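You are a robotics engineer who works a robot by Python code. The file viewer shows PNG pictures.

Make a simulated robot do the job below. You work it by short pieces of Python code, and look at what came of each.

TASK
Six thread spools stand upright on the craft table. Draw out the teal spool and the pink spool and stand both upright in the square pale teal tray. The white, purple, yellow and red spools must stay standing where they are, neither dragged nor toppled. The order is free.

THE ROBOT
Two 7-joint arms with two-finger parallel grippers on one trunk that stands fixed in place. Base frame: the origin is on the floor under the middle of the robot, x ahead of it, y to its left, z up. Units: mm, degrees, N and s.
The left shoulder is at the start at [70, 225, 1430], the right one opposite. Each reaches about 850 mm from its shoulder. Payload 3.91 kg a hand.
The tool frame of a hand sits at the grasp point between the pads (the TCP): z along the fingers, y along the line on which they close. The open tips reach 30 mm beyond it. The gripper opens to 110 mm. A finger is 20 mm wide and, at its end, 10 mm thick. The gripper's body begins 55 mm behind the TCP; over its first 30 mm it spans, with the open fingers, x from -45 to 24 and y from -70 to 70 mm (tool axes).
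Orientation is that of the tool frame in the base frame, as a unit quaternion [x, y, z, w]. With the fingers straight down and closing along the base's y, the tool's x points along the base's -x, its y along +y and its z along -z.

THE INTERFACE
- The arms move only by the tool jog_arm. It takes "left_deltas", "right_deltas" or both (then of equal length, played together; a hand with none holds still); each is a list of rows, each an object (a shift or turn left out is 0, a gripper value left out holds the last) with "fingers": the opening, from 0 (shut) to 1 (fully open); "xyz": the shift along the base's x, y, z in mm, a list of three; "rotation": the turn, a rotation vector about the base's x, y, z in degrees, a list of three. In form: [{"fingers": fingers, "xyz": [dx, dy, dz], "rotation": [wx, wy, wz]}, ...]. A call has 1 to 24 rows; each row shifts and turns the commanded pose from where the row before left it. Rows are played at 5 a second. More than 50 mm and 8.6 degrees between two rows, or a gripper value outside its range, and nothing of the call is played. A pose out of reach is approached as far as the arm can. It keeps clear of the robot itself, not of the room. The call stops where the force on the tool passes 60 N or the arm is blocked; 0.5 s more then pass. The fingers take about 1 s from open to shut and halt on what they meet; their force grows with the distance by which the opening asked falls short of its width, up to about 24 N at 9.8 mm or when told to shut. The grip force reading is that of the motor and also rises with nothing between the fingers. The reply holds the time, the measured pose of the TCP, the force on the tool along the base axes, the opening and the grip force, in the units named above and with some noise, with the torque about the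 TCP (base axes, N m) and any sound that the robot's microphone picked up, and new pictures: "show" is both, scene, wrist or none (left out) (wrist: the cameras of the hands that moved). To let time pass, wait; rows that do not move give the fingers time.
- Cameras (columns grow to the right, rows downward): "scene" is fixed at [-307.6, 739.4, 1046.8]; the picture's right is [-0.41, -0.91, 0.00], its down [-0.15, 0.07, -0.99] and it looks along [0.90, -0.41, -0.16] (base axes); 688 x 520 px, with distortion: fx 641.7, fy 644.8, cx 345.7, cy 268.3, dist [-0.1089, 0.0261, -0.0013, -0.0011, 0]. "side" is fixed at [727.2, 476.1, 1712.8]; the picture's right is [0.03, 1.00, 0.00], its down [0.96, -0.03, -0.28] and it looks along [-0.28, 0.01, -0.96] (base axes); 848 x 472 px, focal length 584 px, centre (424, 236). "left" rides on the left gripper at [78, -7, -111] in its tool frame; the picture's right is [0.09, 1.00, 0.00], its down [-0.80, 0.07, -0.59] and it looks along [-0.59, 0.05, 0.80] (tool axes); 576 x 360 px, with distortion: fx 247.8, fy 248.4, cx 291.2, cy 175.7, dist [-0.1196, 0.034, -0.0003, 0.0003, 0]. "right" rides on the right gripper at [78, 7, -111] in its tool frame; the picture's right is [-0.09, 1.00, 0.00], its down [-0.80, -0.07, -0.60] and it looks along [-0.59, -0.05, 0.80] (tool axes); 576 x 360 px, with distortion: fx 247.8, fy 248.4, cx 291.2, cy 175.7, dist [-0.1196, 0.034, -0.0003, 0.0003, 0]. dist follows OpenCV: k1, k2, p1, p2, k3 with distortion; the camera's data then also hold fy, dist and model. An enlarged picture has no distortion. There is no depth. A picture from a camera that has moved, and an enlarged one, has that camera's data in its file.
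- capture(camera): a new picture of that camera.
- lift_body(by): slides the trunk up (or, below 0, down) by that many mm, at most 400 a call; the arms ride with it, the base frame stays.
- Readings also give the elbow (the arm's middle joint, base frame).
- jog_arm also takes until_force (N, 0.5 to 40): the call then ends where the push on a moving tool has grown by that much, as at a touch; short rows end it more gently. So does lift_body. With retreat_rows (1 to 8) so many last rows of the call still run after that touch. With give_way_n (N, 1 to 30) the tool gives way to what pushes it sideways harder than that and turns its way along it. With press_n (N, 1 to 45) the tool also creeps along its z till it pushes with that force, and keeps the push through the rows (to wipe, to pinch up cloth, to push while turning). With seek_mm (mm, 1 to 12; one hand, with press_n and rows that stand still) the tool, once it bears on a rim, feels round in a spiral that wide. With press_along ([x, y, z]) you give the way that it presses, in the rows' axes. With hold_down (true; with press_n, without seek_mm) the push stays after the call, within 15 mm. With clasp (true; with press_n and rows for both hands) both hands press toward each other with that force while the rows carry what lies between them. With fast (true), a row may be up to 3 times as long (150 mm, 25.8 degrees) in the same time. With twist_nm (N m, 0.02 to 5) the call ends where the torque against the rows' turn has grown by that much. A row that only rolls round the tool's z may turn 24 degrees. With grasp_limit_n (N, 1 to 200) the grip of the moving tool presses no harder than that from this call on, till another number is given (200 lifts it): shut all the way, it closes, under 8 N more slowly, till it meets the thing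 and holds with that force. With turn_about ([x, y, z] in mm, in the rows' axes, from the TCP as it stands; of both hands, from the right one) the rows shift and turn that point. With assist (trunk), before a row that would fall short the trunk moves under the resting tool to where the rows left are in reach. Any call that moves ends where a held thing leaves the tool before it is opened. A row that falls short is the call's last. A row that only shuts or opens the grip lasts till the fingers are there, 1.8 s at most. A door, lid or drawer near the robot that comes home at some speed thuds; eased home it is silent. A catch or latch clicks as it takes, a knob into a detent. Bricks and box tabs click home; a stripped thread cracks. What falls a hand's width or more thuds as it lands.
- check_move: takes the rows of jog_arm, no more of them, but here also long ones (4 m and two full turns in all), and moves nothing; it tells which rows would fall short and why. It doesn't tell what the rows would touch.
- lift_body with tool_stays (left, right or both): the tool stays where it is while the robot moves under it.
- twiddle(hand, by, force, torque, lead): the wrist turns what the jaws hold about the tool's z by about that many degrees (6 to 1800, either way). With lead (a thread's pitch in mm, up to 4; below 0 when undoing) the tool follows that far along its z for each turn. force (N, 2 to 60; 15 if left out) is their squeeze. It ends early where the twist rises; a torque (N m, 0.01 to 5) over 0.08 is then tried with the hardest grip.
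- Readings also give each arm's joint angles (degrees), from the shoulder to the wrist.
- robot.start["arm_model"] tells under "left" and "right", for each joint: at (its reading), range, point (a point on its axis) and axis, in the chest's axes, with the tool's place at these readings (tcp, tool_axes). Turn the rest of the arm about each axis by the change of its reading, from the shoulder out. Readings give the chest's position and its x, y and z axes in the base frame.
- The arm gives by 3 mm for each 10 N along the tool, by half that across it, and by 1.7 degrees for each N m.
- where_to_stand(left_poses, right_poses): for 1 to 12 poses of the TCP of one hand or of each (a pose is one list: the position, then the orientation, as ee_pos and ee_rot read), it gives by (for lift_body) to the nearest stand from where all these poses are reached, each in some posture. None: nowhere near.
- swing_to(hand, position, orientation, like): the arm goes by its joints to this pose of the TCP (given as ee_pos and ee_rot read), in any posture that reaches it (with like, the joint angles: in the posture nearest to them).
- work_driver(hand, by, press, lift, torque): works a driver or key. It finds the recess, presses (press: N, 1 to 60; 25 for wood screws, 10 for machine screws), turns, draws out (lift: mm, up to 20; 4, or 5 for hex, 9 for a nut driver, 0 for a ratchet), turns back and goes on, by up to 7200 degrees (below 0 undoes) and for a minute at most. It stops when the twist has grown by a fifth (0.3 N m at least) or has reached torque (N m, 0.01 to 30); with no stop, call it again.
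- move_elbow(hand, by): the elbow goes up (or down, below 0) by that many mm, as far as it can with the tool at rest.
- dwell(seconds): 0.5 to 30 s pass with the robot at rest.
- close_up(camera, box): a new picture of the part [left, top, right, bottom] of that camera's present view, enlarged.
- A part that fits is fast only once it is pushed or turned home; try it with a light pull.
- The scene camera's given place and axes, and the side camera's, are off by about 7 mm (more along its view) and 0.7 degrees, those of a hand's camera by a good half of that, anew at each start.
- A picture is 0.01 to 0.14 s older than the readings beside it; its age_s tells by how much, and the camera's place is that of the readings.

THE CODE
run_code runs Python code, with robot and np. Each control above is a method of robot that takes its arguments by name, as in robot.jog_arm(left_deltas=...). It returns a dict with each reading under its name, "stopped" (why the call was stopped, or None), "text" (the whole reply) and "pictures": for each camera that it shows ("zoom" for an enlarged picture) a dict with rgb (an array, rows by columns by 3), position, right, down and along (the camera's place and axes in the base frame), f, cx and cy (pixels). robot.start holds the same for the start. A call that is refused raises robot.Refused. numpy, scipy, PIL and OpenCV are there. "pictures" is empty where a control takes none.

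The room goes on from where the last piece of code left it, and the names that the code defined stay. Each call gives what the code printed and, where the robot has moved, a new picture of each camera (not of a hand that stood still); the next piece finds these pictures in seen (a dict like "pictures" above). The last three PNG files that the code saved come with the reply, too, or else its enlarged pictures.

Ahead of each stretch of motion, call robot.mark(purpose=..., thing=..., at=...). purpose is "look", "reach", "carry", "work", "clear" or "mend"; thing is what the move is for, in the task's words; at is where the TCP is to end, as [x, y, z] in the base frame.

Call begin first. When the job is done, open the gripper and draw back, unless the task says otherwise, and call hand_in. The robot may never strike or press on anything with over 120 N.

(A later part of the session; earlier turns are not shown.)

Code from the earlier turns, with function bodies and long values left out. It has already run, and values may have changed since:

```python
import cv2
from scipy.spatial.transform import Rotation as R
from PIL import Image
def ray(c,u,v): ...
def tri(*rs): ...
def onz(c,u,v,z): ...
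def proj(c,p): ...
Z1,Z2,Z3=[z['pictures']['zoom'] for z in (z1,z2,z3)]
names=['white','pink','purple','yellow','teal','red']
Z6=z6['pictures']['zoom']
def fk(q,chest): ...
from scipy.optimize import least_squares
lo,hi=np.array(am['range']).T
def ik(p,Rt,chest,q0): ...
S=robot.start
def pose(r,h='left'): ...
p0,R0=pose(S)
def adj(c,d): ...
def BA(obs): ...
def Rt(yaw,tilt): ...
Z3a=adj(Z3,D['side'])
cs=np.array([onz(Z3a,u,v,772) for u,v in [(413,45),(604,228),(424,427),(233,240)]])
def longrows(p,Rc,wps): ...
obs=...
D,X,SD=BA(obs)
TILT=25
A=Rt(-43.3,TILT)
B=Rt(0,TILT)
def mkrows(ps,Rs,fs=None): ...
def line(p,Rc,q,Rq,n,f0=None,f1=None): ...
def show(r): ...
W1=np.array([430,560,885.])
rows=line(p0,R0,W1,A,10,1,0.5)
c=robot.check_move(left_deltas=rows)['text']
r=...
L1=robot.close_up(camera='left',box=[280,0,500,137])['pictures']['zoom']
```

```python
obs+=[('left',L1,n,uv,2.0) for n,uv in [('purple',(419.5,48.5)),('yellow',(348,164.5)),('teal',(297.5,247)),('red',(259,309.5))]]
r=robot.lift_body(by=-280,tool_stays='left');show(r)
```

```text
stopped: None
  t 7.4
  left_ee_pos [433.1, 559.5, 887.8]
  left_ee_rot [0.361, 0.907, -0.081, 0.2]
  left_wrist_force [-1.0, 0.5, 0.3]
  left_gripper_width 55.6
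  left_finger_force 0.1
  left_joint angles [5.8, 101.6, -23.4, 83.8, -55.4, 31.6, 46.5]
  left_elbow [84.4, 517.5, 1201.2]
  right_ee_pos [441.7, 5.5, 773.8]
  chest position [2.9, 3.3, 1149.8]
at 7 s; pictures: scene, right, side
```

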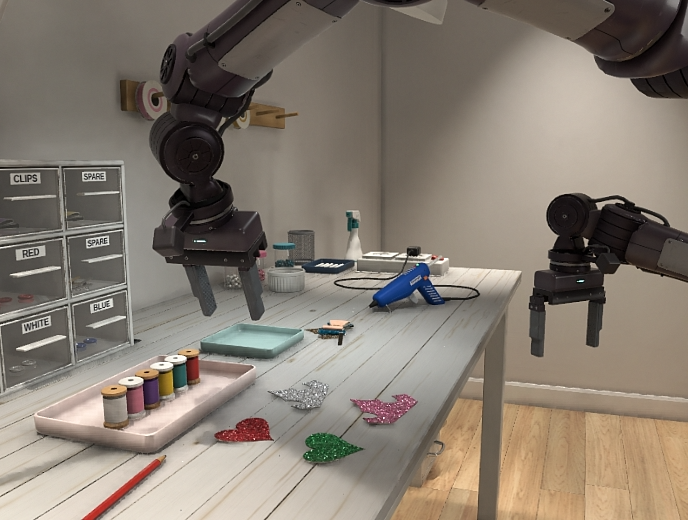

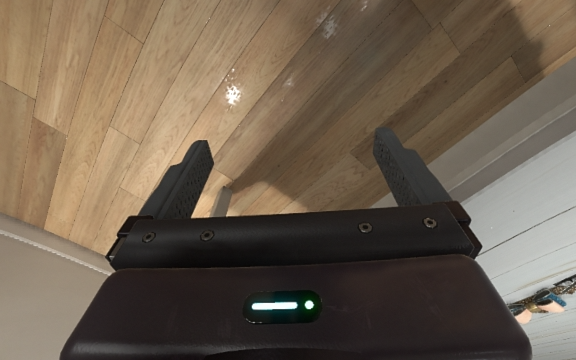

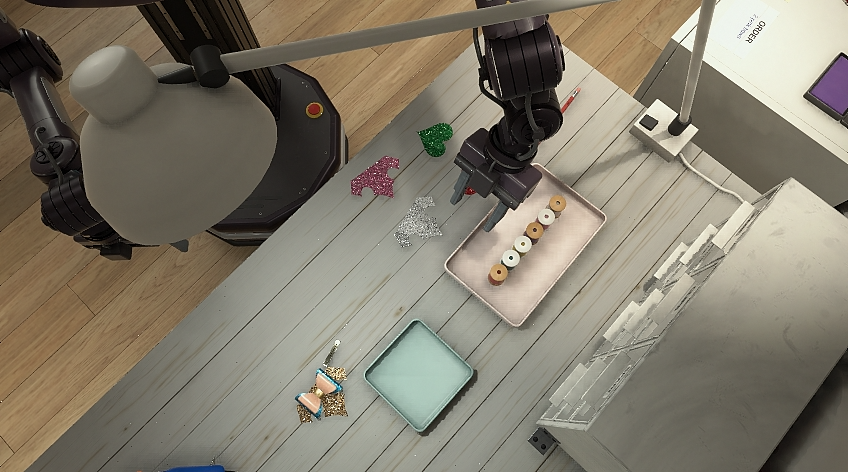

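```python
p,Rc=pose(r)
u=(X['red']-X['white']);u[2]=0;u/=np.linalg.norm(u);v=np.array([-u[1],u[0],0]);print(np.degrees(np.arctan2(u[1],u[0])))
G1=X['teal']-2*u;G1[2]=796
PRE=G1+[0,0,50]-10*u
w=[(PRE,A),(G1,A),([497,615,860],A),([690,460,860],B),([690,460,792],B),([690,460,865],B),([429,679,865],A),([429,679,795],A),([429,679,865],A),([650,460,860],B),([650,460,792],B)]
c=robot.check_move(left_deltas=longrows(p,Rc,w))['text'];print(c)
if c.startswith('every'):
    robot.mark(purpose='reach',thing='teal spool',at=[float(a) for a in G1])
    r=robot.jog_arm(left_deltas=line(p,Rc,PRE,A,6));show(r);print(PRE)
    L2=robot.close_up(camera='left',box=[170,20,426,180])['pictures']['zoom']
    for n in names[2:]: print(n,proj(adj(L2,D['left']),X[n]))
```

```text
-43.02456104879253
every row is in reach
stopped: None
  t 9.0
  left_ee_pos [487.5, 623.8, 842.1]
  left_ee_rot [0.359, 0.907, -0.08, 0.204]
  left_wrist_force [-0.1, -0.1, -0.6]
  left_gripper_width 55.6
  left_finger_force 0.0
  left_joint angles [-55.6, 112.0, 13.3, 58.5, -31.1, 49.7, 55.6]
  left_elbow [178.5, 500.1, 1199.9]
  right_ee_pos [443.1, 6.1, 773.7]
  chest position [3.8, 3.6, 1150.3]
  left joints allow a turn about the tool's z of [290.0, -120.0]
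[487.69 623.37 846.  ]
purple [306.84  72.41]
yellow [291.16 175.95]
teal [281.21 246.42]
red [273.3  297.95]
at 9 s; pictures: scene, left, side, 045_zoom.png
```

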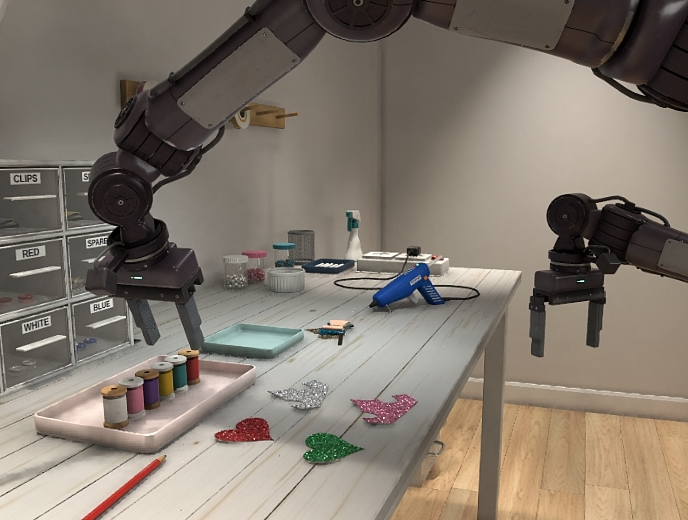

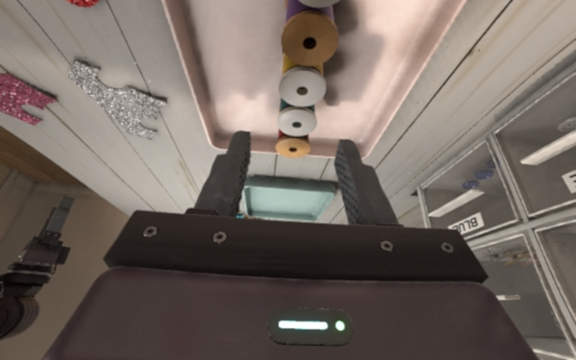

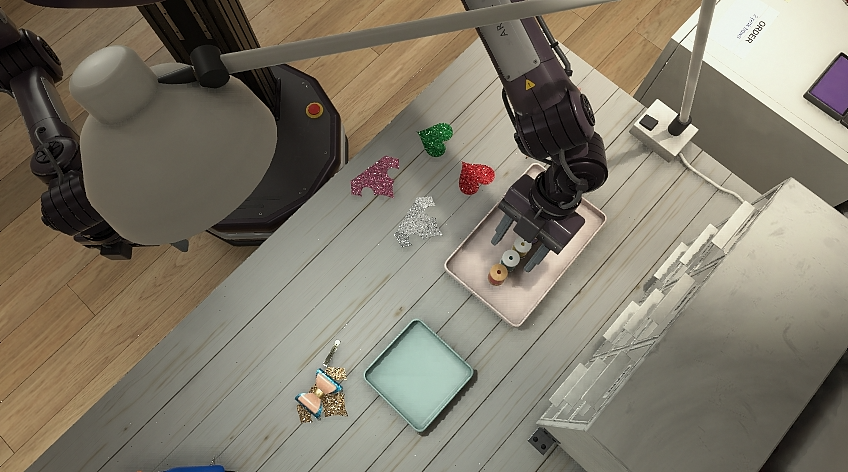

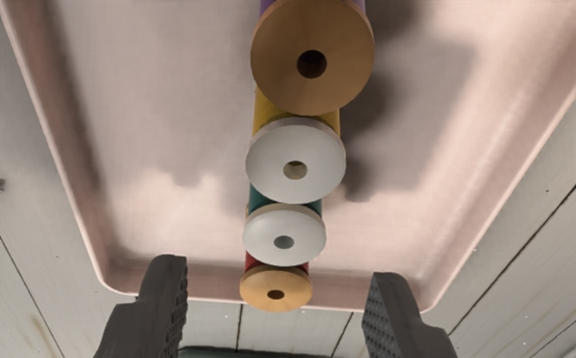

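```python
o2=[('purple',(312,63.5)),('yellow',(295,170)),('teal',(283.7,242)),('red',(276,294.5))]
L2a=adj(L2,D['left'])
for n,uv in o2: print(n,onz(L2a,*uv,800.5),X[n])
# shift of the row as the hand camera sees it now
s=least_squares(lambda d:np.concatenate([proj(L2a,X[n]+d)-uv for n,uv in o2]),np.zeros(3));print('shift',s.x,s.fun)
print(L2['position'],seen['left']['position'],L2['along'],seen['left']['along'])
p,Rc=pose(r);print(Rc.inv().apply(L2['position']-p),(Rc*A.inv()).as_rotvec(degrees=True))
for sy in (-1,1):
    for sx in (-1,1): print(sy,sx,proj(L2a,p+Rc.apply([10*sx,27.8*sy,30])))
D2,X2,SD2=BA(obs+[('left',L2,n,uv,2.5) for n,uv in o2]);print(X2['teal'],X2['pink'],X2['knot'])
# spool height from the scene picture
Z2a=adj(Z2,D['scene']);im=Z2['rgb'].copy()
for n in names:
    for z in (0,-43):
        pts=np.array([proj(Z2a,X[n]+[14.2*np.cos(a),14.2*np.sin(a),z]) for a in np.linspace(0,6.283,40)])
        for q in pts: cv2.circle(im,(int(round(q[0])),int(round(q[1]))),1,(0,255,0),-1)
Image.fromarray(im).save('a.png')
zz=robot.close_up(camera='scene',box=[85,290,245,410])['pictures']['zoom'];im=zz['rgb'].copy();zza=adj(zz,D['scene'])
for sy in (-1,1):
    for sx in (-1,1):
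        q=proj(zza,p+Rc.apply([10*sx,27.8*sy,30]));cv2.circle(im,(int(round(q[0])),int(round(q[1]))),2,(0,255,0),-1)
Image.fromarray(im).save('b.png')
w=[(G1,A),([497,615,860],A),([690,460,860],B),([690,460,792],B),([690,460,865],B),([429,679,865],A),([429,679,795],A),([429,679,865],A),([650,460,860],B),([650,460,792],B)]
print(robot.check_move(left_deltas=longrows(p,Rc,w))['text'])
```

```text
purple [450.16 659.42 800.5 ] [451.2  657.28 800.53]
yellow [472.66 638.26 800.5 ] [473.71 636.17 800.59]
teal [495.03 617.31 800.5 ] [496.47 615.18 800.4 ]
red [517.65 596.41 800.5 ] [518.95 594.08 800.5 ]
shift [-0.94  1.99 -0.26] [-0.28  0.   -0.07 -0.09  0.58  0.03 -0.11  0.09]
[395.  699.5 911. ] [395.  699.5 911. ] [ 0.68 -0.56 -0.47] [ 0.68 -0.56 -0.47]
[  78.32   -7.98 -113.29] [-0.16 -0.29  0.13]
-1 -1 [193.29 303.  ]
-1 1 [193.32 247.31]
1 -1 [359.96 315.78]
1 1 [372.29 262.11]
rms 0.46538866367007 max 1.9735190086011887 screws [ 23.05 -23.22  25.18  46.   -69.31  -0.08]
[496.39 616.08 799.26] [427.99 679.68 799.55] [331.47 625.93 753.02]
left hand would fall short: row 3, 4, 5, 10 (row 3: joint 1, 2 at its end (1 is at the shoulder); short by 10.0 mm and 2.0 degrees; another posture of the arm reaches the last pose; with assist the robot looks for a place from which the rows are in reach)
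at 9 s; pictures: scene, side, a.png, b.png
```

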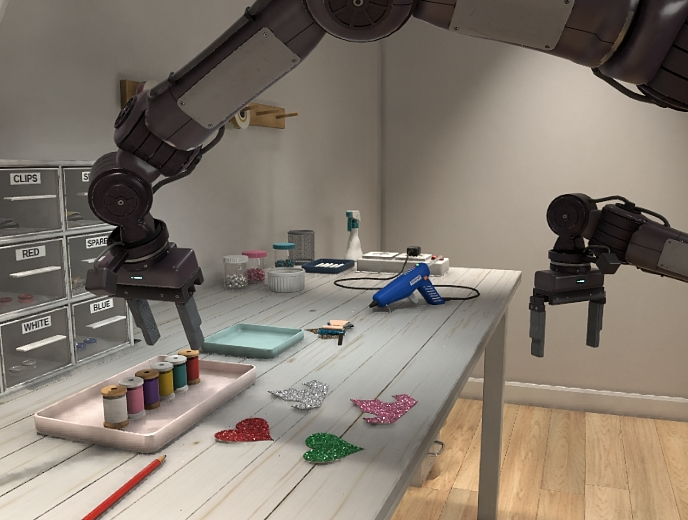

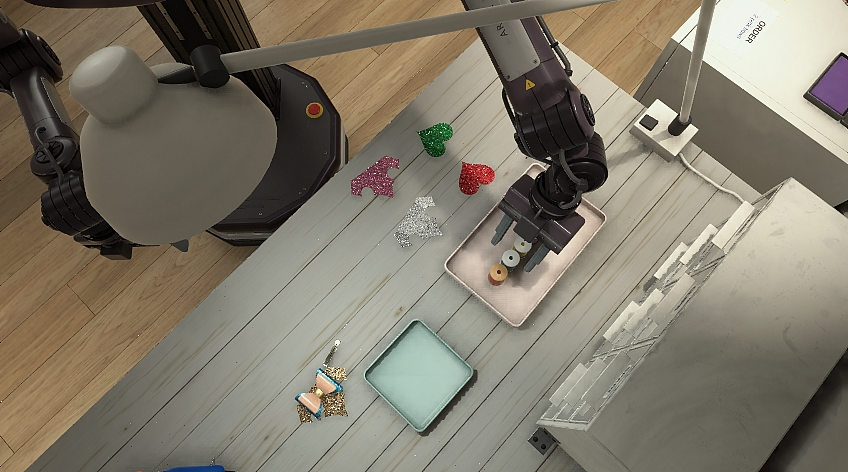

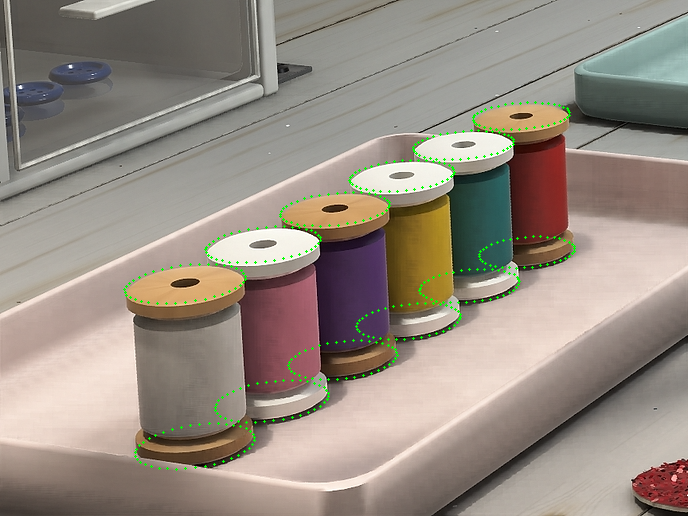

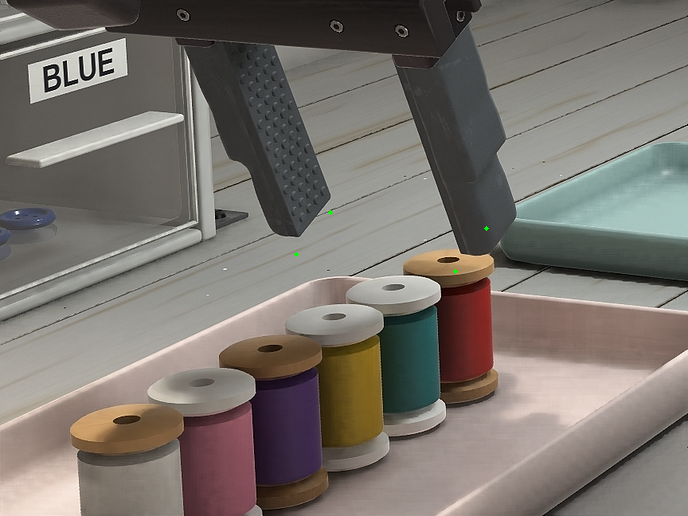

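```python
Z3a=adj(Z3,D2['side']);cs=np.array([onz(Z3a,a,b,772) for a,b in [(413,45),(604,228),(424,427),(233,240)]]);tc=cs.mean(0);print(cs,tc)
from scipy.optimize import minimize
qn=np.array(r['left_joint angles'])
def maxx(yaw,y,z,dz):
    ch=np.array([3.8,3.6,1150.3+dz]);M0=Rt(yaw,TILT).as_matrix()
    def con(q):
        t,M,_=fk(q,ch);return np.r_[t[1]-y,t[2]-z,300*R.from_matrix(M@M0.T).as_rotvec()]
    s=minimize(lambda q:-fk(q,ch)[0][0],np.array([-62,140,10,55,-25,50,60.]),constraints={'type':'eq','fun':con},bounds=list(zip(lo+2,hi-2)),method='SLSQP')
    return round(-s.fun),s.x.round()
for dz in (0,-46,-92):
    for yaw in (-43,-20,0,20):
        print(dz,yaw,maxx(yaw,460,795,dz),maxx(yaw,485,795,dz)[0],maxx(yaw,435,795,dz)[0],maxx(yaw,460,850,dz)[0])
for dz in (0,46):
  for yaw in (-20,0,15):
    for xy in ((690,460),(675,465),(660,470),(640,455)):
        Bq=Rt(yaw,TILT)
        w=[(G1+[0,0,dz],A),([490,605,855+dz],A),([*xy,840+dz],Bq),([*xy,792+dz],Bq)]
        print(dz,yaw,xy,robot.check_move(left_deltas=longrows(p,Rc,w))['text'][:135])
```

```text
[[584.45 460.09 772.  ]
 [673.14 546.6  772.  ]
 [758.39 459.77 772.  ]
 [672.59 373.3  772.  ]] [672.14 459.94 772.  ]
0 -43 (564, array([-64., 134.,   2.,  73.,   6.,  34.,  98.])) 555 573 617
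0 -20 (591, array([-64., 139.,   1.,  75.,   4.,  22., 123.])) 583 598 645
0 0 (604, array([-64., 144.,  -0.,  77.,  -1.,  14., 144.])) 597 609 657
0 20 (602, array([-64., 145.,   6.,  79., -14.,   8., 161.])) 599 603 652
-46 -43 (610, array([-64., 139.,   3.,  65.,   7.,  41., 104.])) 599 619 650
-46 -20 (638, array([-64., 144.,   1.,  66.,   5.,  30., 128.])) 628 646 677
-46 0 (650, array([-64., 145.,   7.,  68.,  -8.,  23., 142.])) 644 654 686
-46 20 (645, array([-64., 145.,  13.,  71., -22.,  15., 156.])) 643 645 678
-92 -43 (644, array([-64., 142.,   5.,  57.,   6.,  48., 107.])) 633 654 673
-92 -20 (672, array([-64., 145.,   6.,  59.,  -1.,  38., 127.])) 663 678 697
-92 0 (681, array([-64., 145.,  14.,  61., -17.,  29., 137.])) 676 683 702
-92 20 (674, array([-64., 145.,  21.,  63., -31.,  20., 150.])) 672 673 693
0 -20 (690, 460) left hand would fall short: row 3, 4 (row 3: joint 1 at its end (1 is at the shoulder); short by 63.0 mm and 6.0 degrees; another postu
0 -20 (675, 465) left hand would fall short: row 3, 4 (row 3: joint 1 at its end (1 is at the shoulder); short by 40.0 mm and 4.0 degrees; another postu
0 -20 (660, 470) left hand would fall short: row 3, 4 (row 3: joint 1 at its end (1 is at the shoulder); short by 12.0 mm and 1.0 degrees; another postu
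0 -20 (640, 455) left hand would fall short: row 4 (row 4: joint 1, 2 at its end (1 is at the shoulder); short by 27.0 mm and 0.0 degrees; another postu
0 0 (690, 460) left hand would fall short: row 3, 4 (row 3: joint 1, 2 at its end (1 is at the shoulder); short by 31.0 mm and 5.0 degrees; another po
0 0 (675, 465) left hand would fall short: row 3, 4 (row 3: joint 1, 2 at its end (1 is at the shoulder); short by 9.0 mm and 2.0 degrees; another pos
0 0 (660, 470) left hand would fall short: row 4 (row 4: joint 1, 2 at its end (1 is at the shoulder); short by 37.0 mm and 0.0 degrees; another postu
0 0 (640, 455) left hand would fall short: row 4 (row 4: joint 1, 2 at its end (1 is at the shoulder); short by 11.0 mm and 0.0 degrees; another postu
0 15 (690, 460) left hand would fall short: row 3, 4 (row 3: joint 1, 2 at its end (1 is at the shoulder); short by 24.0 mm and 6.0 degrees; another po
0 15 (675, 465) left hand would fall short: row 3, 4 (row 3: joint 1, 2 at its end (1 is at the shoulder); short by 7.0 mm and 2.0 degrees; another pos
0 15 (660, 470) left hand would fall short: row 4 (row 4: joint 1, 2 at its end (1 is at the shoulder); short by 37.0 mm and 0.0 degrees; another postu
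0 15 (640, 455) left hand would fall short: row 4 (row 4: joint 1, 2 at its end (1 is at the shoulder); short by 11.0 mm and 0.0 degrees; another postu
46 -20 (690, 460) left hand would fall short: row 4 (row 4: joint 1, 2 at its end (1 is at the shoulder); short by 48.0 mm and 0.0 degrees; another postu
46 -20 (675, 465) left hand would fall short: row 4 (row 4: joint 1, 2 at its end (1 is at the shoulder); short by 26.0 mm and 0.0 degrees; another postu
46 -20 (660, 470) left hand would fall short: row 4 (row 4: joint 1, 2 at its end (1 is at the shoulder); short by 11.0 mm and 0.0 degrees; another postu
46 -20 (640, 455) every row is in reach
46 0 (690, 460) left hand would fall short: row 4 (row 4: joint 1, 2 at its end (1 is at the shoulder); short by 32.0 mm and 0.0 degrees; another postu
46 0 (675, 465) left hand would fall short: row 4 (row 4: joint 1, 2 at its end (1 is at the shoulder); short by 8.0 mm and 0.0 degrees; another postur
46 0 (660, 470) every row is in reach
46 0 (640, 455) every row is in reach
46 15 (690, 460) left hand would fall short: row 4 (row 4: joint 1, 2 at its end (1 is at the shoulder); short by 35.0 mm and 0.0 degrees; another postu
46 15 (675, 465) left hand would fall short: row 4 (row 4: joint 1, 2 at its end (1 is at the shoulder); short by 10.0 mm and 0.0 degrees; another postu
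46 15 (660, 470) every row is in reach
46 15 (640, 455) every row is in reach
at 9 s; pictures: scene, side
```

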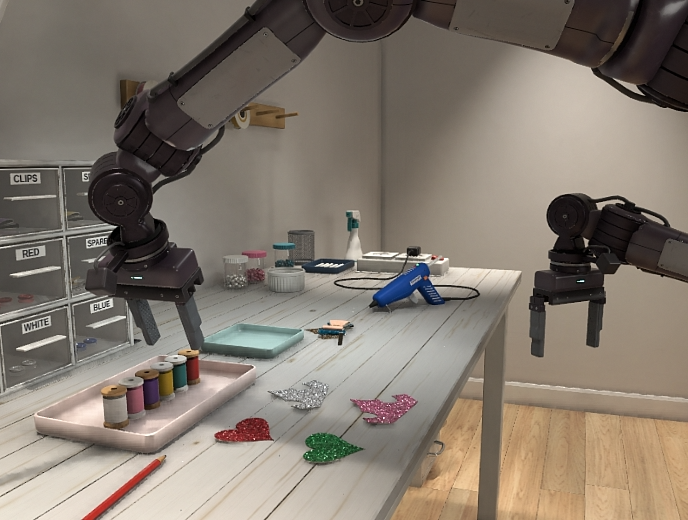

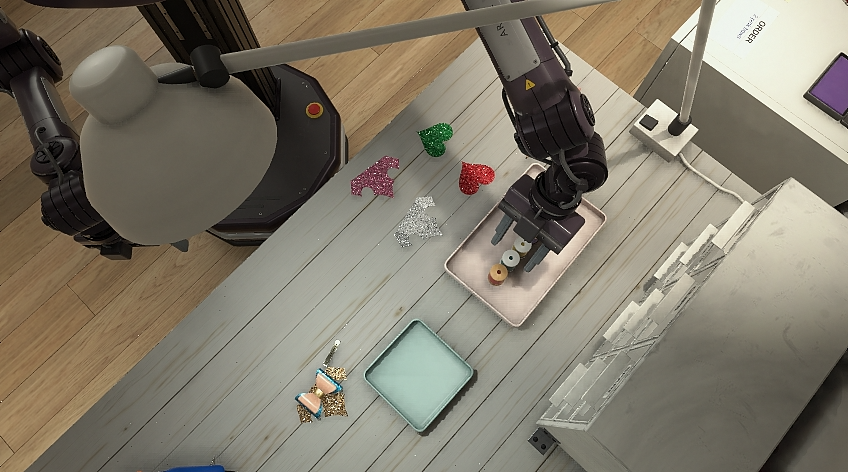

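```python
TEAL=np.array([495.7,616.8,800.]);PINK=np.array([427.7,680.1,800.])
G1=TEAL-2*u;G1[2]=794
robot.mark(purpose='reach',thing='teal spool',at=[float(a) for a in G1])
r=robot.lift_body(by=-38);show(r)
p,Rc=pose(r)
if r['stopped'] is None:
    r=robot.jog_arm(left_deltas=line(p,A,G1,A,3,0.5,0.4));show(r);print(G1)
p,Rc=pose(r)
L3=robot.close_up(camera='left',box=[190,90,400,221])['pictures']['zoom'];L3a=adj(L3,D['left'])
print(proj(L3a,TEAL))
zz=robot.close_up(camera='scene',box=[95,310,245,430])['pictures']['zoom']
```

```text
stopped: None
  t 10.1
  left_ee_pos [485.5, 622.2, 806.3]
  left_ee_rot [0.359, 0.907, -0.08, 0.203]
  left_wrist_force [-0.7, -0.5, -0.1]
  left_gripper_width 55.6
  left_finger_force 0.1
  left_joint angles [-55.1, 112.1, 12.5, 58.8, -30.5, 49.8, 56.1]
  left_elbow [179.7, 498.2, 1162.8]
  right_ee_pos [443.6, 4.6, 735.9]
  chest position [3.7, 3.0, 1111.7]
stopped: None
  t 11.8
  left_ee_pos [492.6, 618.3, 792.9]
  left_ee_rot [0.359, 0.908, -0.079, 0.203]
  left_wrist_force [-0.5, -0.3, -0.6]
  left_gripper_width 44.4
  left_finger_force 0.1
  left_joint angles [-59.8, 113.0, 15.2, 57.9, -27.6, 49.3, 58.5]
  left_elbow [185.0, 496.0, 1158.3]
  right_ee_pos [443.6, 4.6, 735.4]
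  chest position [3.8, 3.2, 1111.6]
  left joints allow a turn about the tool's z of [280.0, -120.0]
[494.24 618.16 794.  ]
[287.07 258.84]
at 12 s; pictures: scene, right, left, side, 077_zoom.png, 078_zoom.png
```

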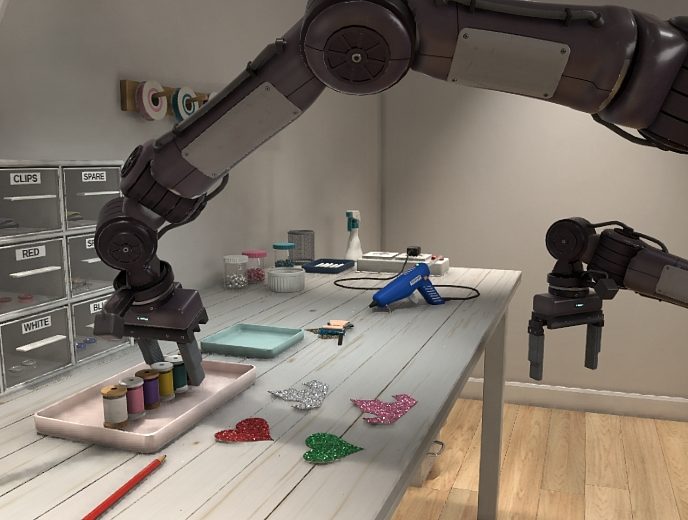

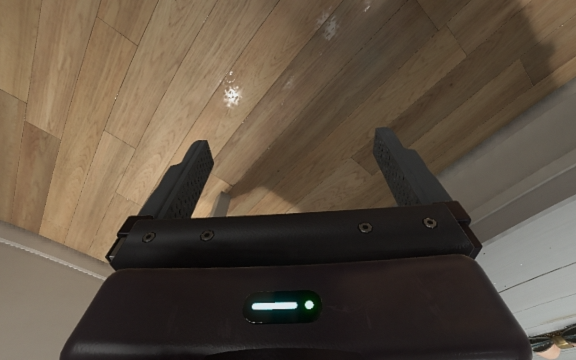

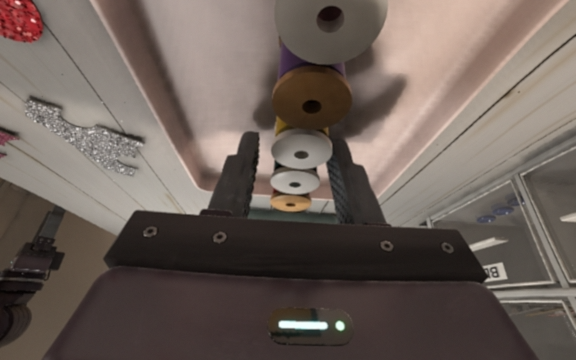

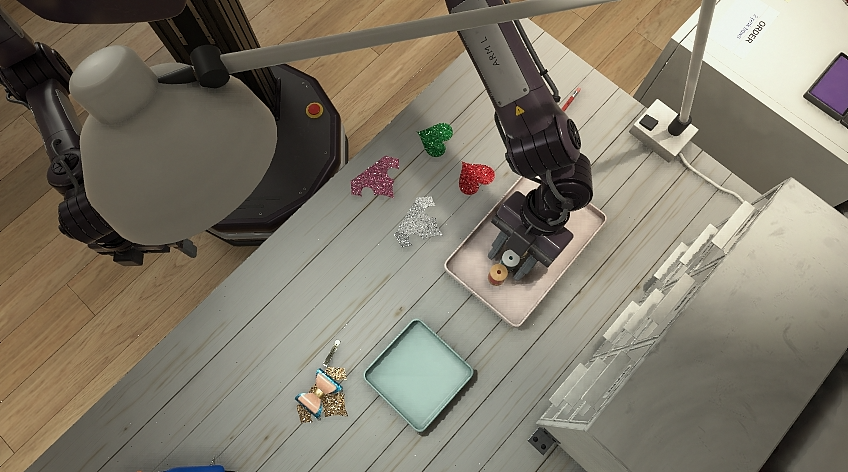

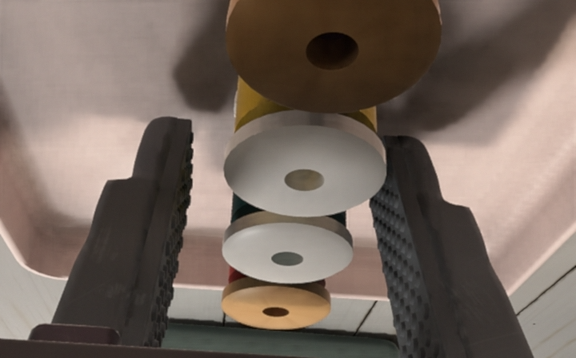

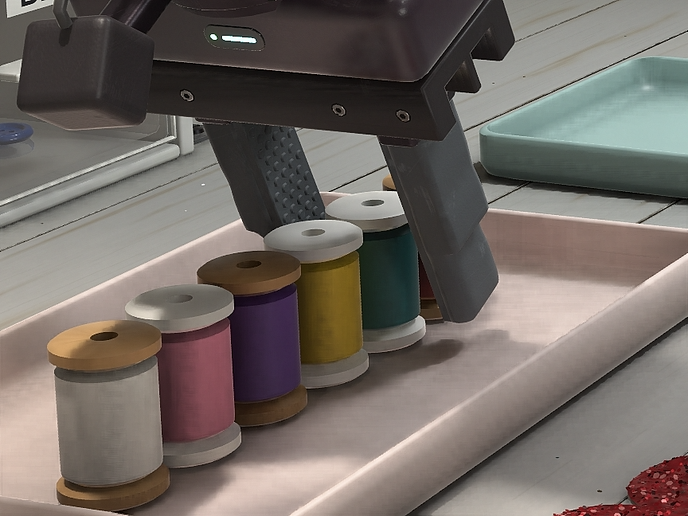

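```python
d=2.0*u+0.9*v
r=robot.jog_arm(left_deltas=[{'xyz':[float(a) for a in d],'fingers':0.35},{'fingers':0.30},{'fingers':0.0},{}],grasp_limit_n=12);show(r)
pg,Rg1=pose(r)
L4=robot.close_up(camera='left',box=[190,90,400,221])['pictures']['zoom']
zz=robot.close_up(camera='scene',box=[95,310,245,430])['pictures']['zoom']
zz2=robot.close_up(camera='side',box=[450,215,590,305])['pictures']['zoom']
```

```text
stopped: None
  t 13.4
  left_ee_pos [496.6, 617.9, 794.8]
  left_ee_rot [0.36, 0.908, -0.08, 0.2]
  left_wrist_force [0.1, 0.8, 0.7]
  left_gripper_width 26.8
  left_finger_force 11.3
  left_joint angles [-60.7, 113.6, 15.6, 57.2, -27.3, 49.9, 58.9]
  left_elbow [188.4, 495.1, 1157.9]
  right_ee_pos [443.7, 4.7, 735.4]
  chest position [4.0, 3.2, 1111.6]
  right_mean force [-0.03, 0.23, -0.18]
  left_mean force [0.02, 0.29, -0.11]
  left joints allow a turn about the tool's z of [280.0, -120.0]
at 13 s; pictures: scene, left, side, 081_zoom.png, 082_zoom.png, 083_zoom.png
```

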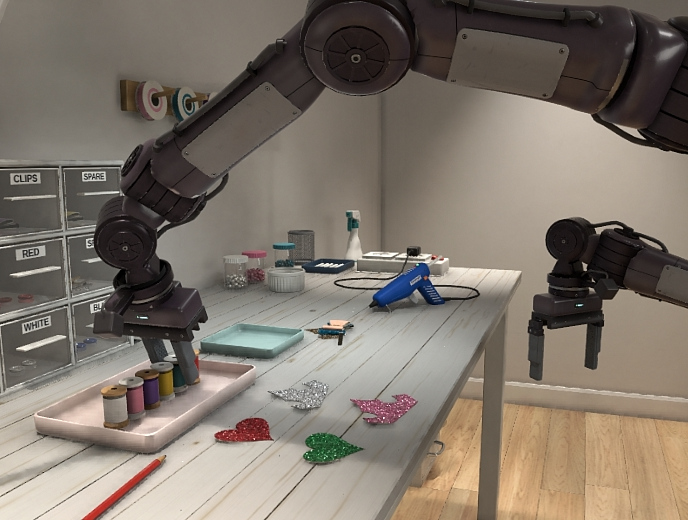

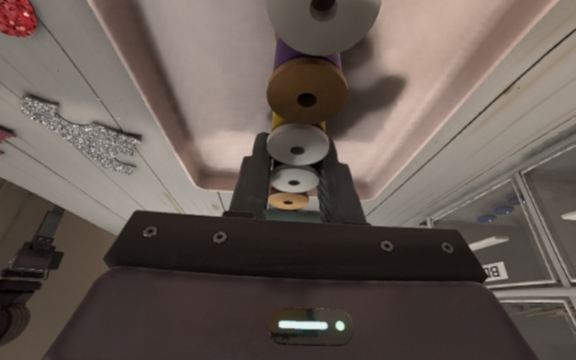

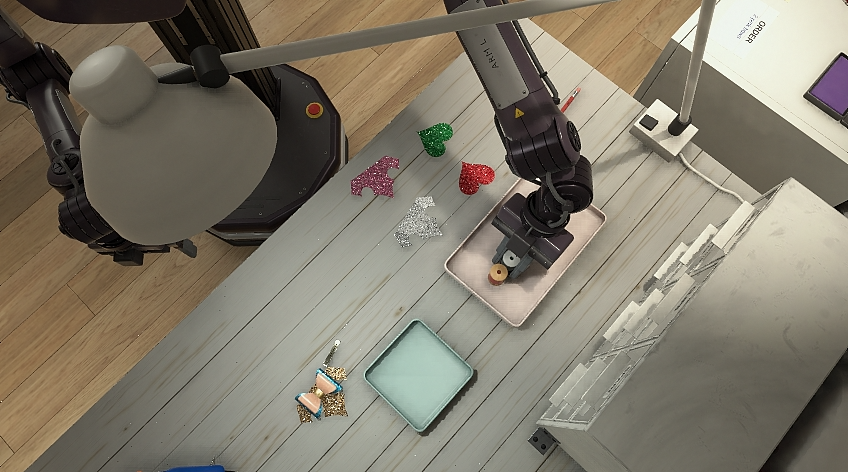

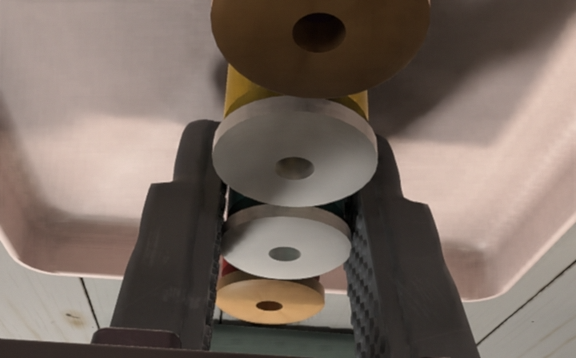

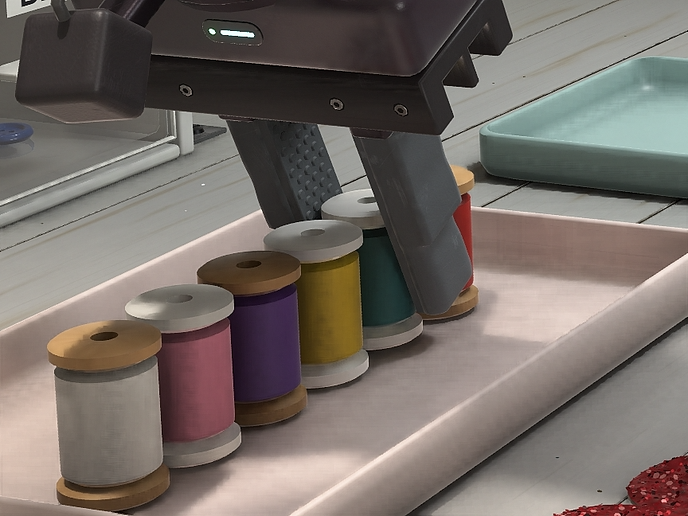

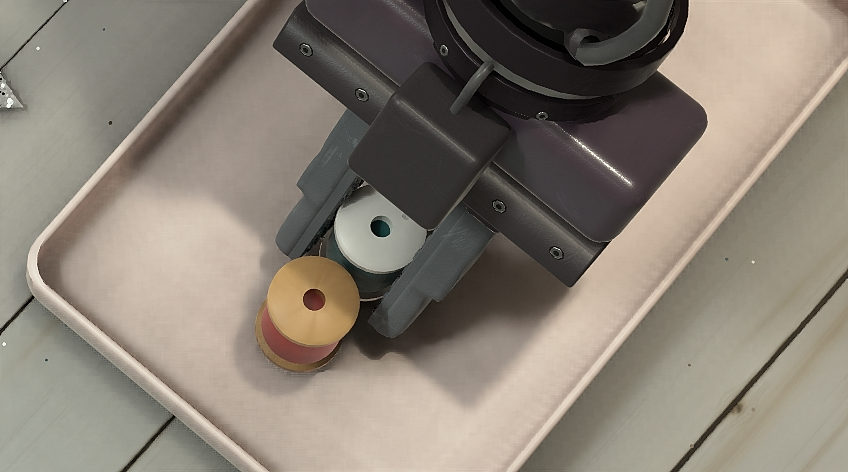

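```python
def bez(P4,t):
    P4=np.array(P4,float);t=np.array(t)[:,None]
    return (1-t)**3*P4[0]+3*(1-t)**2*t*P4[1]+3*(1-t)*t*t*P4[2]+t**3*P4[3]
def carry(p,Ra,q,Rb,n=13,up=22,down=0):
    ps=[p];Rs=[Ra]
    for dz in (3,5,7,8,9,10,12): ps.append(ps[-1]+[0,0,dz]);Rs.append(Ra)
    a=ps[-1];t=np.linspace(0,1,n+1)[1:];w=(Rb*Ra.inv()).as_rotvec();q=np.array(q,float)
    ps+=list(bez([a,a+[0,0,up*2],q+[0,0,down],q],t));Rs+=[R.from_rotvec(w*(3*s*s-2*s**3))*Ra for s in t]
    return mkrows(ps,Rs)
pc=np.array([495.7,617.5,794.2])
T1=np.array([685,460,794.])
rows=carry(pc,A,T1+[0,0,82],B)
c=robot.check_move(left_deltas=rows)['text'];print(c)
if c.startswith('every'):
    robot.mark(purpose='carry',thing='teal spool',at=[float(a) for a in T1])
    r=robot.jog_arm(left_deltas=rows);show(r)
    L5=robot.close_up(camera='left',box=[130,0,450,200])['pictures']['zoom']
    zz=robot.close_up(camera='scene',box=[180,250,330,370])['pictures']['zoom']
    zz2=robot.close_up(camera='side',box=[440,155,620,335])['pictures']['zoom']
```

```text
every row is in reach
stopped: None
  t 18.0
  left_ee_pos [684.3, 459.6, 876.4]
  left_ee_rot [-0.001, 0.976, 0.0, 0.217]
  left_wrist_force [0.6, 0.4, -0.6]
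  left_gripper_width 26.8
  left_finger_force 11.5
  left_joint angles [-66.0, 136.7, 37.4, 59.0, -40.5, 23.4, 117.2]
  left_elbow [280.7, 424.0, 1190.6]
  right_ee_pos [443.0, 4.5, 735.0]
  chest position [4.2, 2.3, 1112.7]
  left joints allow a turn about the tool's z of [310.0, -50.0]
at 18 s; pictures: scene, left, side, 087_zoom.png, 088_zoom.png, 089_zoom.png
```

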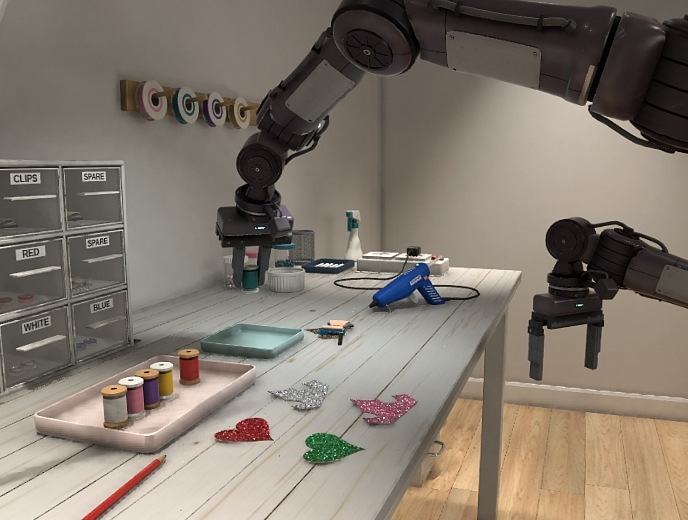

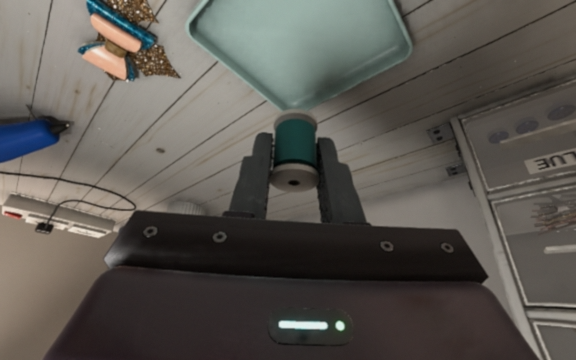

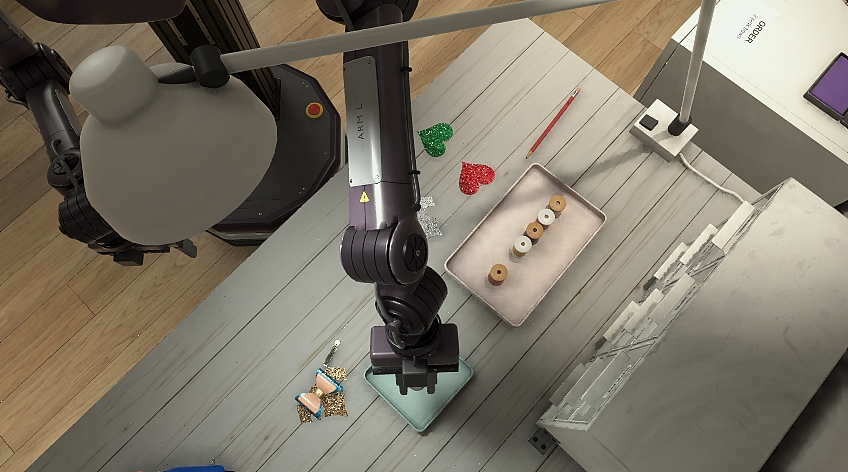

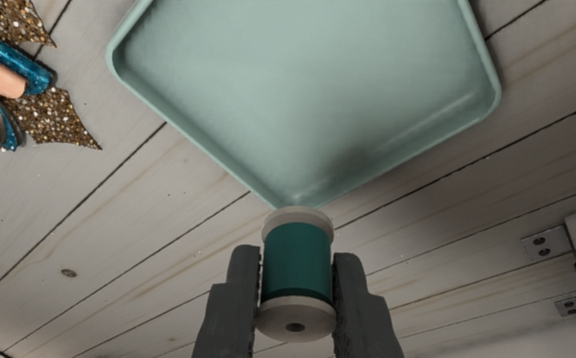

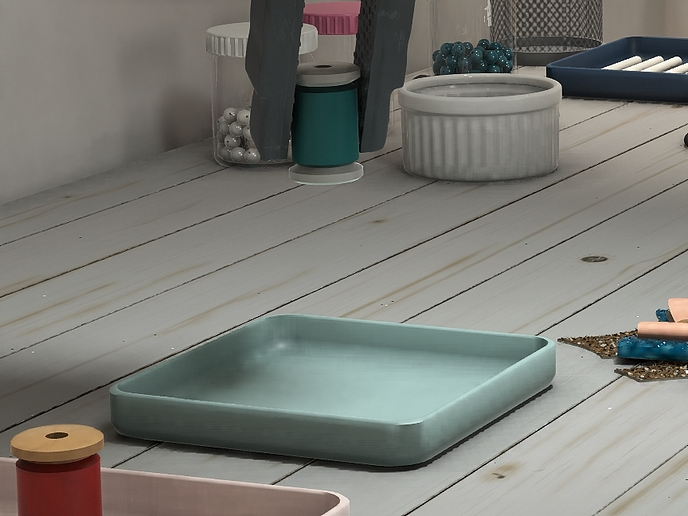

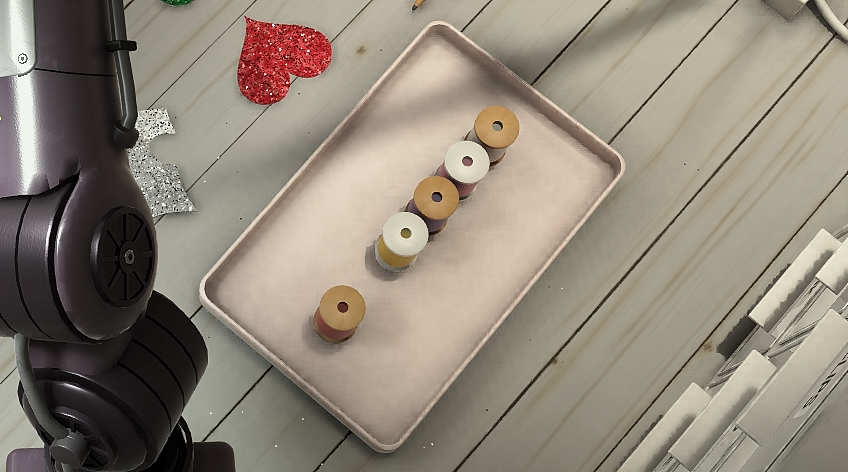

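```python
print(robot.check_move(left_deltas=[{'xyz':[0,0,-16]}])['text'])
r=robot.lift_body(by=-73);show(r)
if r['stopped'] is None:
    r=robot.jog_arm(left_deltas=[{'xyz':[0,0,-a]} for a in (3,2.5,2,1.5,1.2,1.2,1.2,1.2)],until_force=2.0);show(r)
L5=robot.close_up(camera='left',box=[190,80,400,211])['pictures']['zoom']
zz=robot.close_up(camera='scene',box=[190,275,320,370])['pictures']['zoom']
```

```text
every row is in reach
stopped: None
  t 19.5
  left_ee_pos [683.9, 459.0, 804.6]
  left_ee_rot [-0.001, 0.976, 0.0, 0.217]
  left_wrist_force [0.1, 0.7, -0.9]
  left_gripper_width 26.8
  left_finger_force 11.8
  left_joint angles [-65.8, 137.0, 36.8, 59.0, -40.1, 23.8, 117.6]
  left_elbow [285.3, 422.0, 1116.9]
  right_ee_pos [442.9, 4.2, 662.9]
  chest position [3.5, 1.7, 1040.4]
stopped: stopped in row 8 (left hand): the force on the tool changed by as much as was asked; the commanded pose now lies on the row's line, as far along as the tool got
  t 21.5
  left_ee_pos [683.3, 458.4, 792.7]
  left_ee_rot [0.0, 0.976, 0.0, 0.217]
  left_wrist_force [-0.4, -1.1, 0.9]
  left_gripper_width 26.8
  left_finger_force 11.4
  left_joint angles [-65.8, 137.7, 33.8, 59.5, -36.8, 24.3, 120.0]
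  left_elbow [286.9, 419.4, 1115.9]
  right_ee_pos [443.1, 3.6, 661.8]
  chest position [4.3, 2.4, 1037.9]
  stopped in row 8 (left hand) the force on the tool changed by as much as was asked; the commanded pose now lies on the row's line, as far along as the tool got
  left joints allow a turn about the tool's z of [310.0, -50.0]
at 21 s; pictures: scene, right, left, side, 094_zoom.png, 095_zoom.png
```

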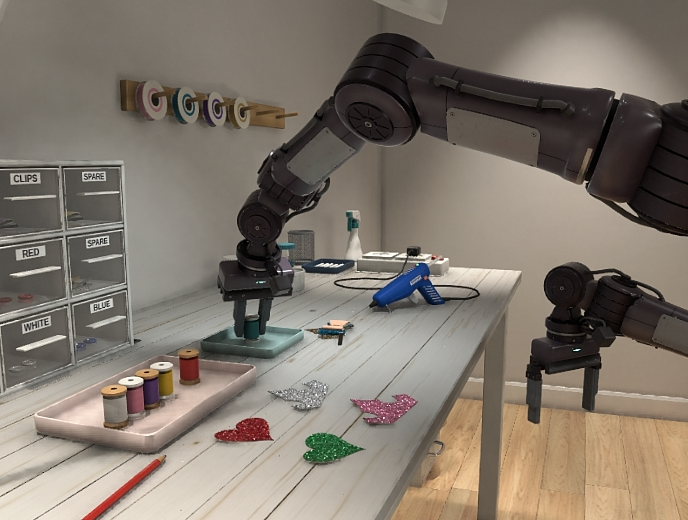

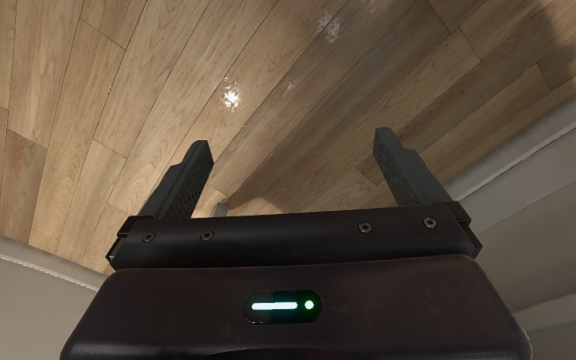

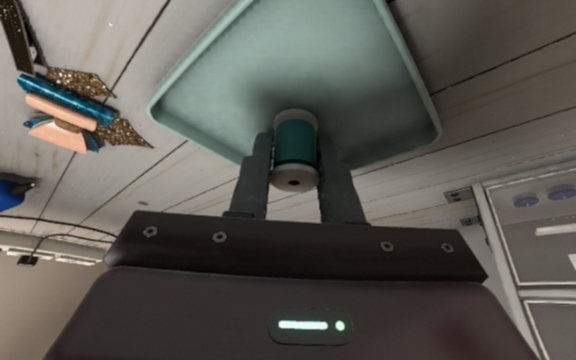

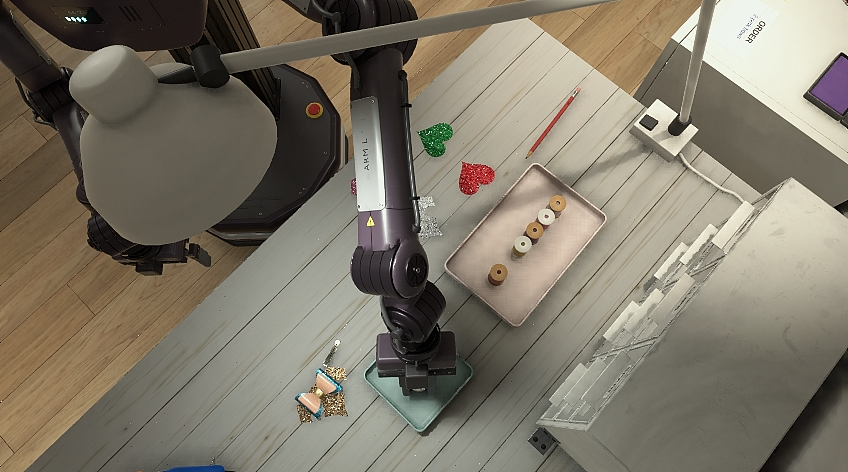

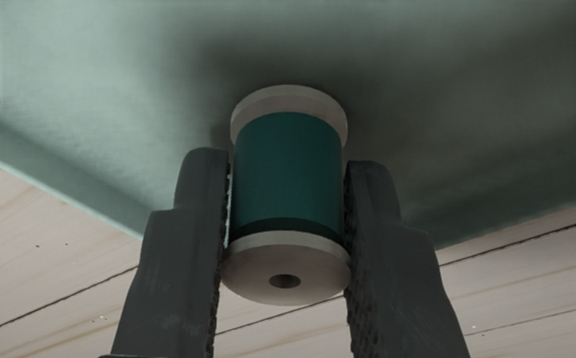

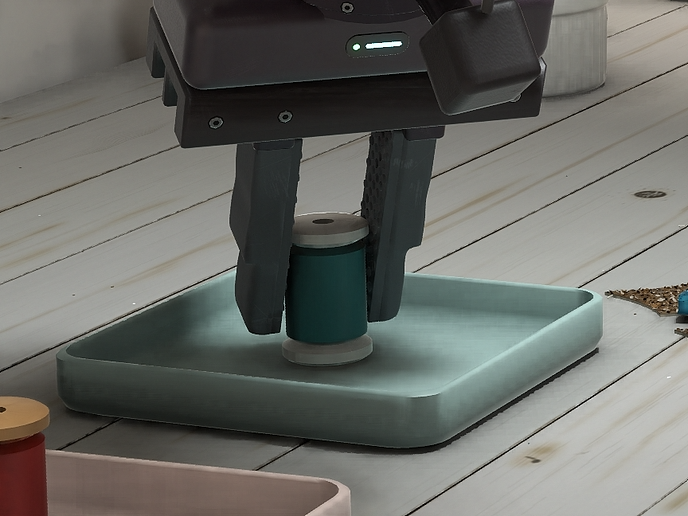

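```python
p,Rc=pose(r)
G2=PINK-2*u;G2[2]=794.5
rows1=[{'fingers':0.32},{'fingers':0.47},{'xyz':[-1,0,6]},{'xyz':[-3,0,14]},{'xyz':[-5,0,16]},{'xyz':[-6,0,14]}]
a=p+[-15,0,50]
PRE=G2+[0,0,42]-3*u
n=12;t=np.linspace(0,1,n+1);w=(A*B.inv()).as_rotvec()
ps=list(bez([a,a+[-30,5,30],PRE+[0,0,50],PRE],t));Rs=[R.from_rotvec(w*(3*s*s-2*s**3))*B for s in np.clip(t*1.1,0,1)]
for f in (0.3,0.57,0.78,0.93,1.0): ps.append(PRE+(G2-PRE)*f);Rs.append(A)
rows2=mkrows(ps,Rs);print(np.round(ps))
c=robot.check_move(left_deltas=rows1+rows2)['text'];print(c)
c2=robot.check_move(left_deltas=rows1[2:]+rows2+longrows(G2,A,[(G2+[0,0,70],A),([642,459,830],B),([642,459,790],B)]))['text'];print(c2)
if c.startswith('every'):
    robot.mark(purpose='clear',thing='teal spool',at=[float(x) for x in a])
    r=robot.jog_arm(left_deltas=rows1);show(r)
    if r['stopped'] is None:
        robot.mark(purpose='reach',thing='pink spool',at=[float(x) for x in G2])
        r=robot.jog_arm(left_deltas=rows2);show(r);print(G2)
    L6=robot.close_up(camera='left',box=[190,90,400,221])['pictures']['zoom'];L6a=adj(L6,D['left']);print(proj(L6a,PINK))
    zz=robot.close_up(camera='scene',box=[75,320,235,445])['pictures']['zoom']
    zt=robot.close_up(camera='side',box=[345,305,495,445])['pictures']['zoom']
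```

```text
[[668. 458. 843.]
 [657. 464. 850.]
 [640. 477. 856.]
 [617. 496. 861.]
 [592. 519. 866.]
 [564. 545. 868.]
 [535. 573. 870.]
 [507. 600. 869.]
 [481. 626. 867.]
 [458. 649. 863.]
 [440. 667. 856.]
 [428. 679. 848.]
 [424. 684. 836.]
 [425. 683. 824.]
 [425. 682. 813.]
 [426. 682. 804.]
 [426. 682. 797.]
 [426. 681. 794.]]
every row is in reach
every row is in reach
stopped: None
  t 24.0
  left_ee_pos [668.2, 459.1, 846.3]
  left_ee_rot [-0.001, 0.976, 0.003, 0.218]
  left_wrist_force [0.0, 0.1, -0.3]
  left_gripper_width 51.9
  left_finger_force 0.1
  left_joint angles [-56.5, 135.6, 32.4, 65.3, -42.7, 24.4, 118.5]
  left_elbow [264.4, 426.1, 1143.8]
  right_ee_pos [443.1, 3.5, 661.7]
  chest position [4.2, 2.5, 1037.9]
  left joints allow a turn about the tool's z of [310.0, -60.0]
stopped: None
  t 27.6
  left_ee_pos [426.6, 682.5, 795.2]
  left_ee_rot [0.358, 0.908, -0.08, 0.204]
  left_wrist_force [-0.2, -0.9, -0.2]
  left_gripper_width 51.9
  left_finger_force 0.0
  left_joint angles [-35.3, 111.2, -5.8, 54.0, -40.6, 59.3, 43.6]
  left_elbow [150.0, 505.0, 1115.4]
  right_ee_pos [443.1, 3.6, 661.7]
  chest position [3.6, 3.2, 1037.2]
  left joints allow a turn about the tool's z of [310.0, -150.0]
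[426.24 681.46 794.5 ]
[279.09 242.26]
at 28 s; pictures: scene, left, side, 101_zoom.png, 102_zoom.png, 103_zoom.png
```

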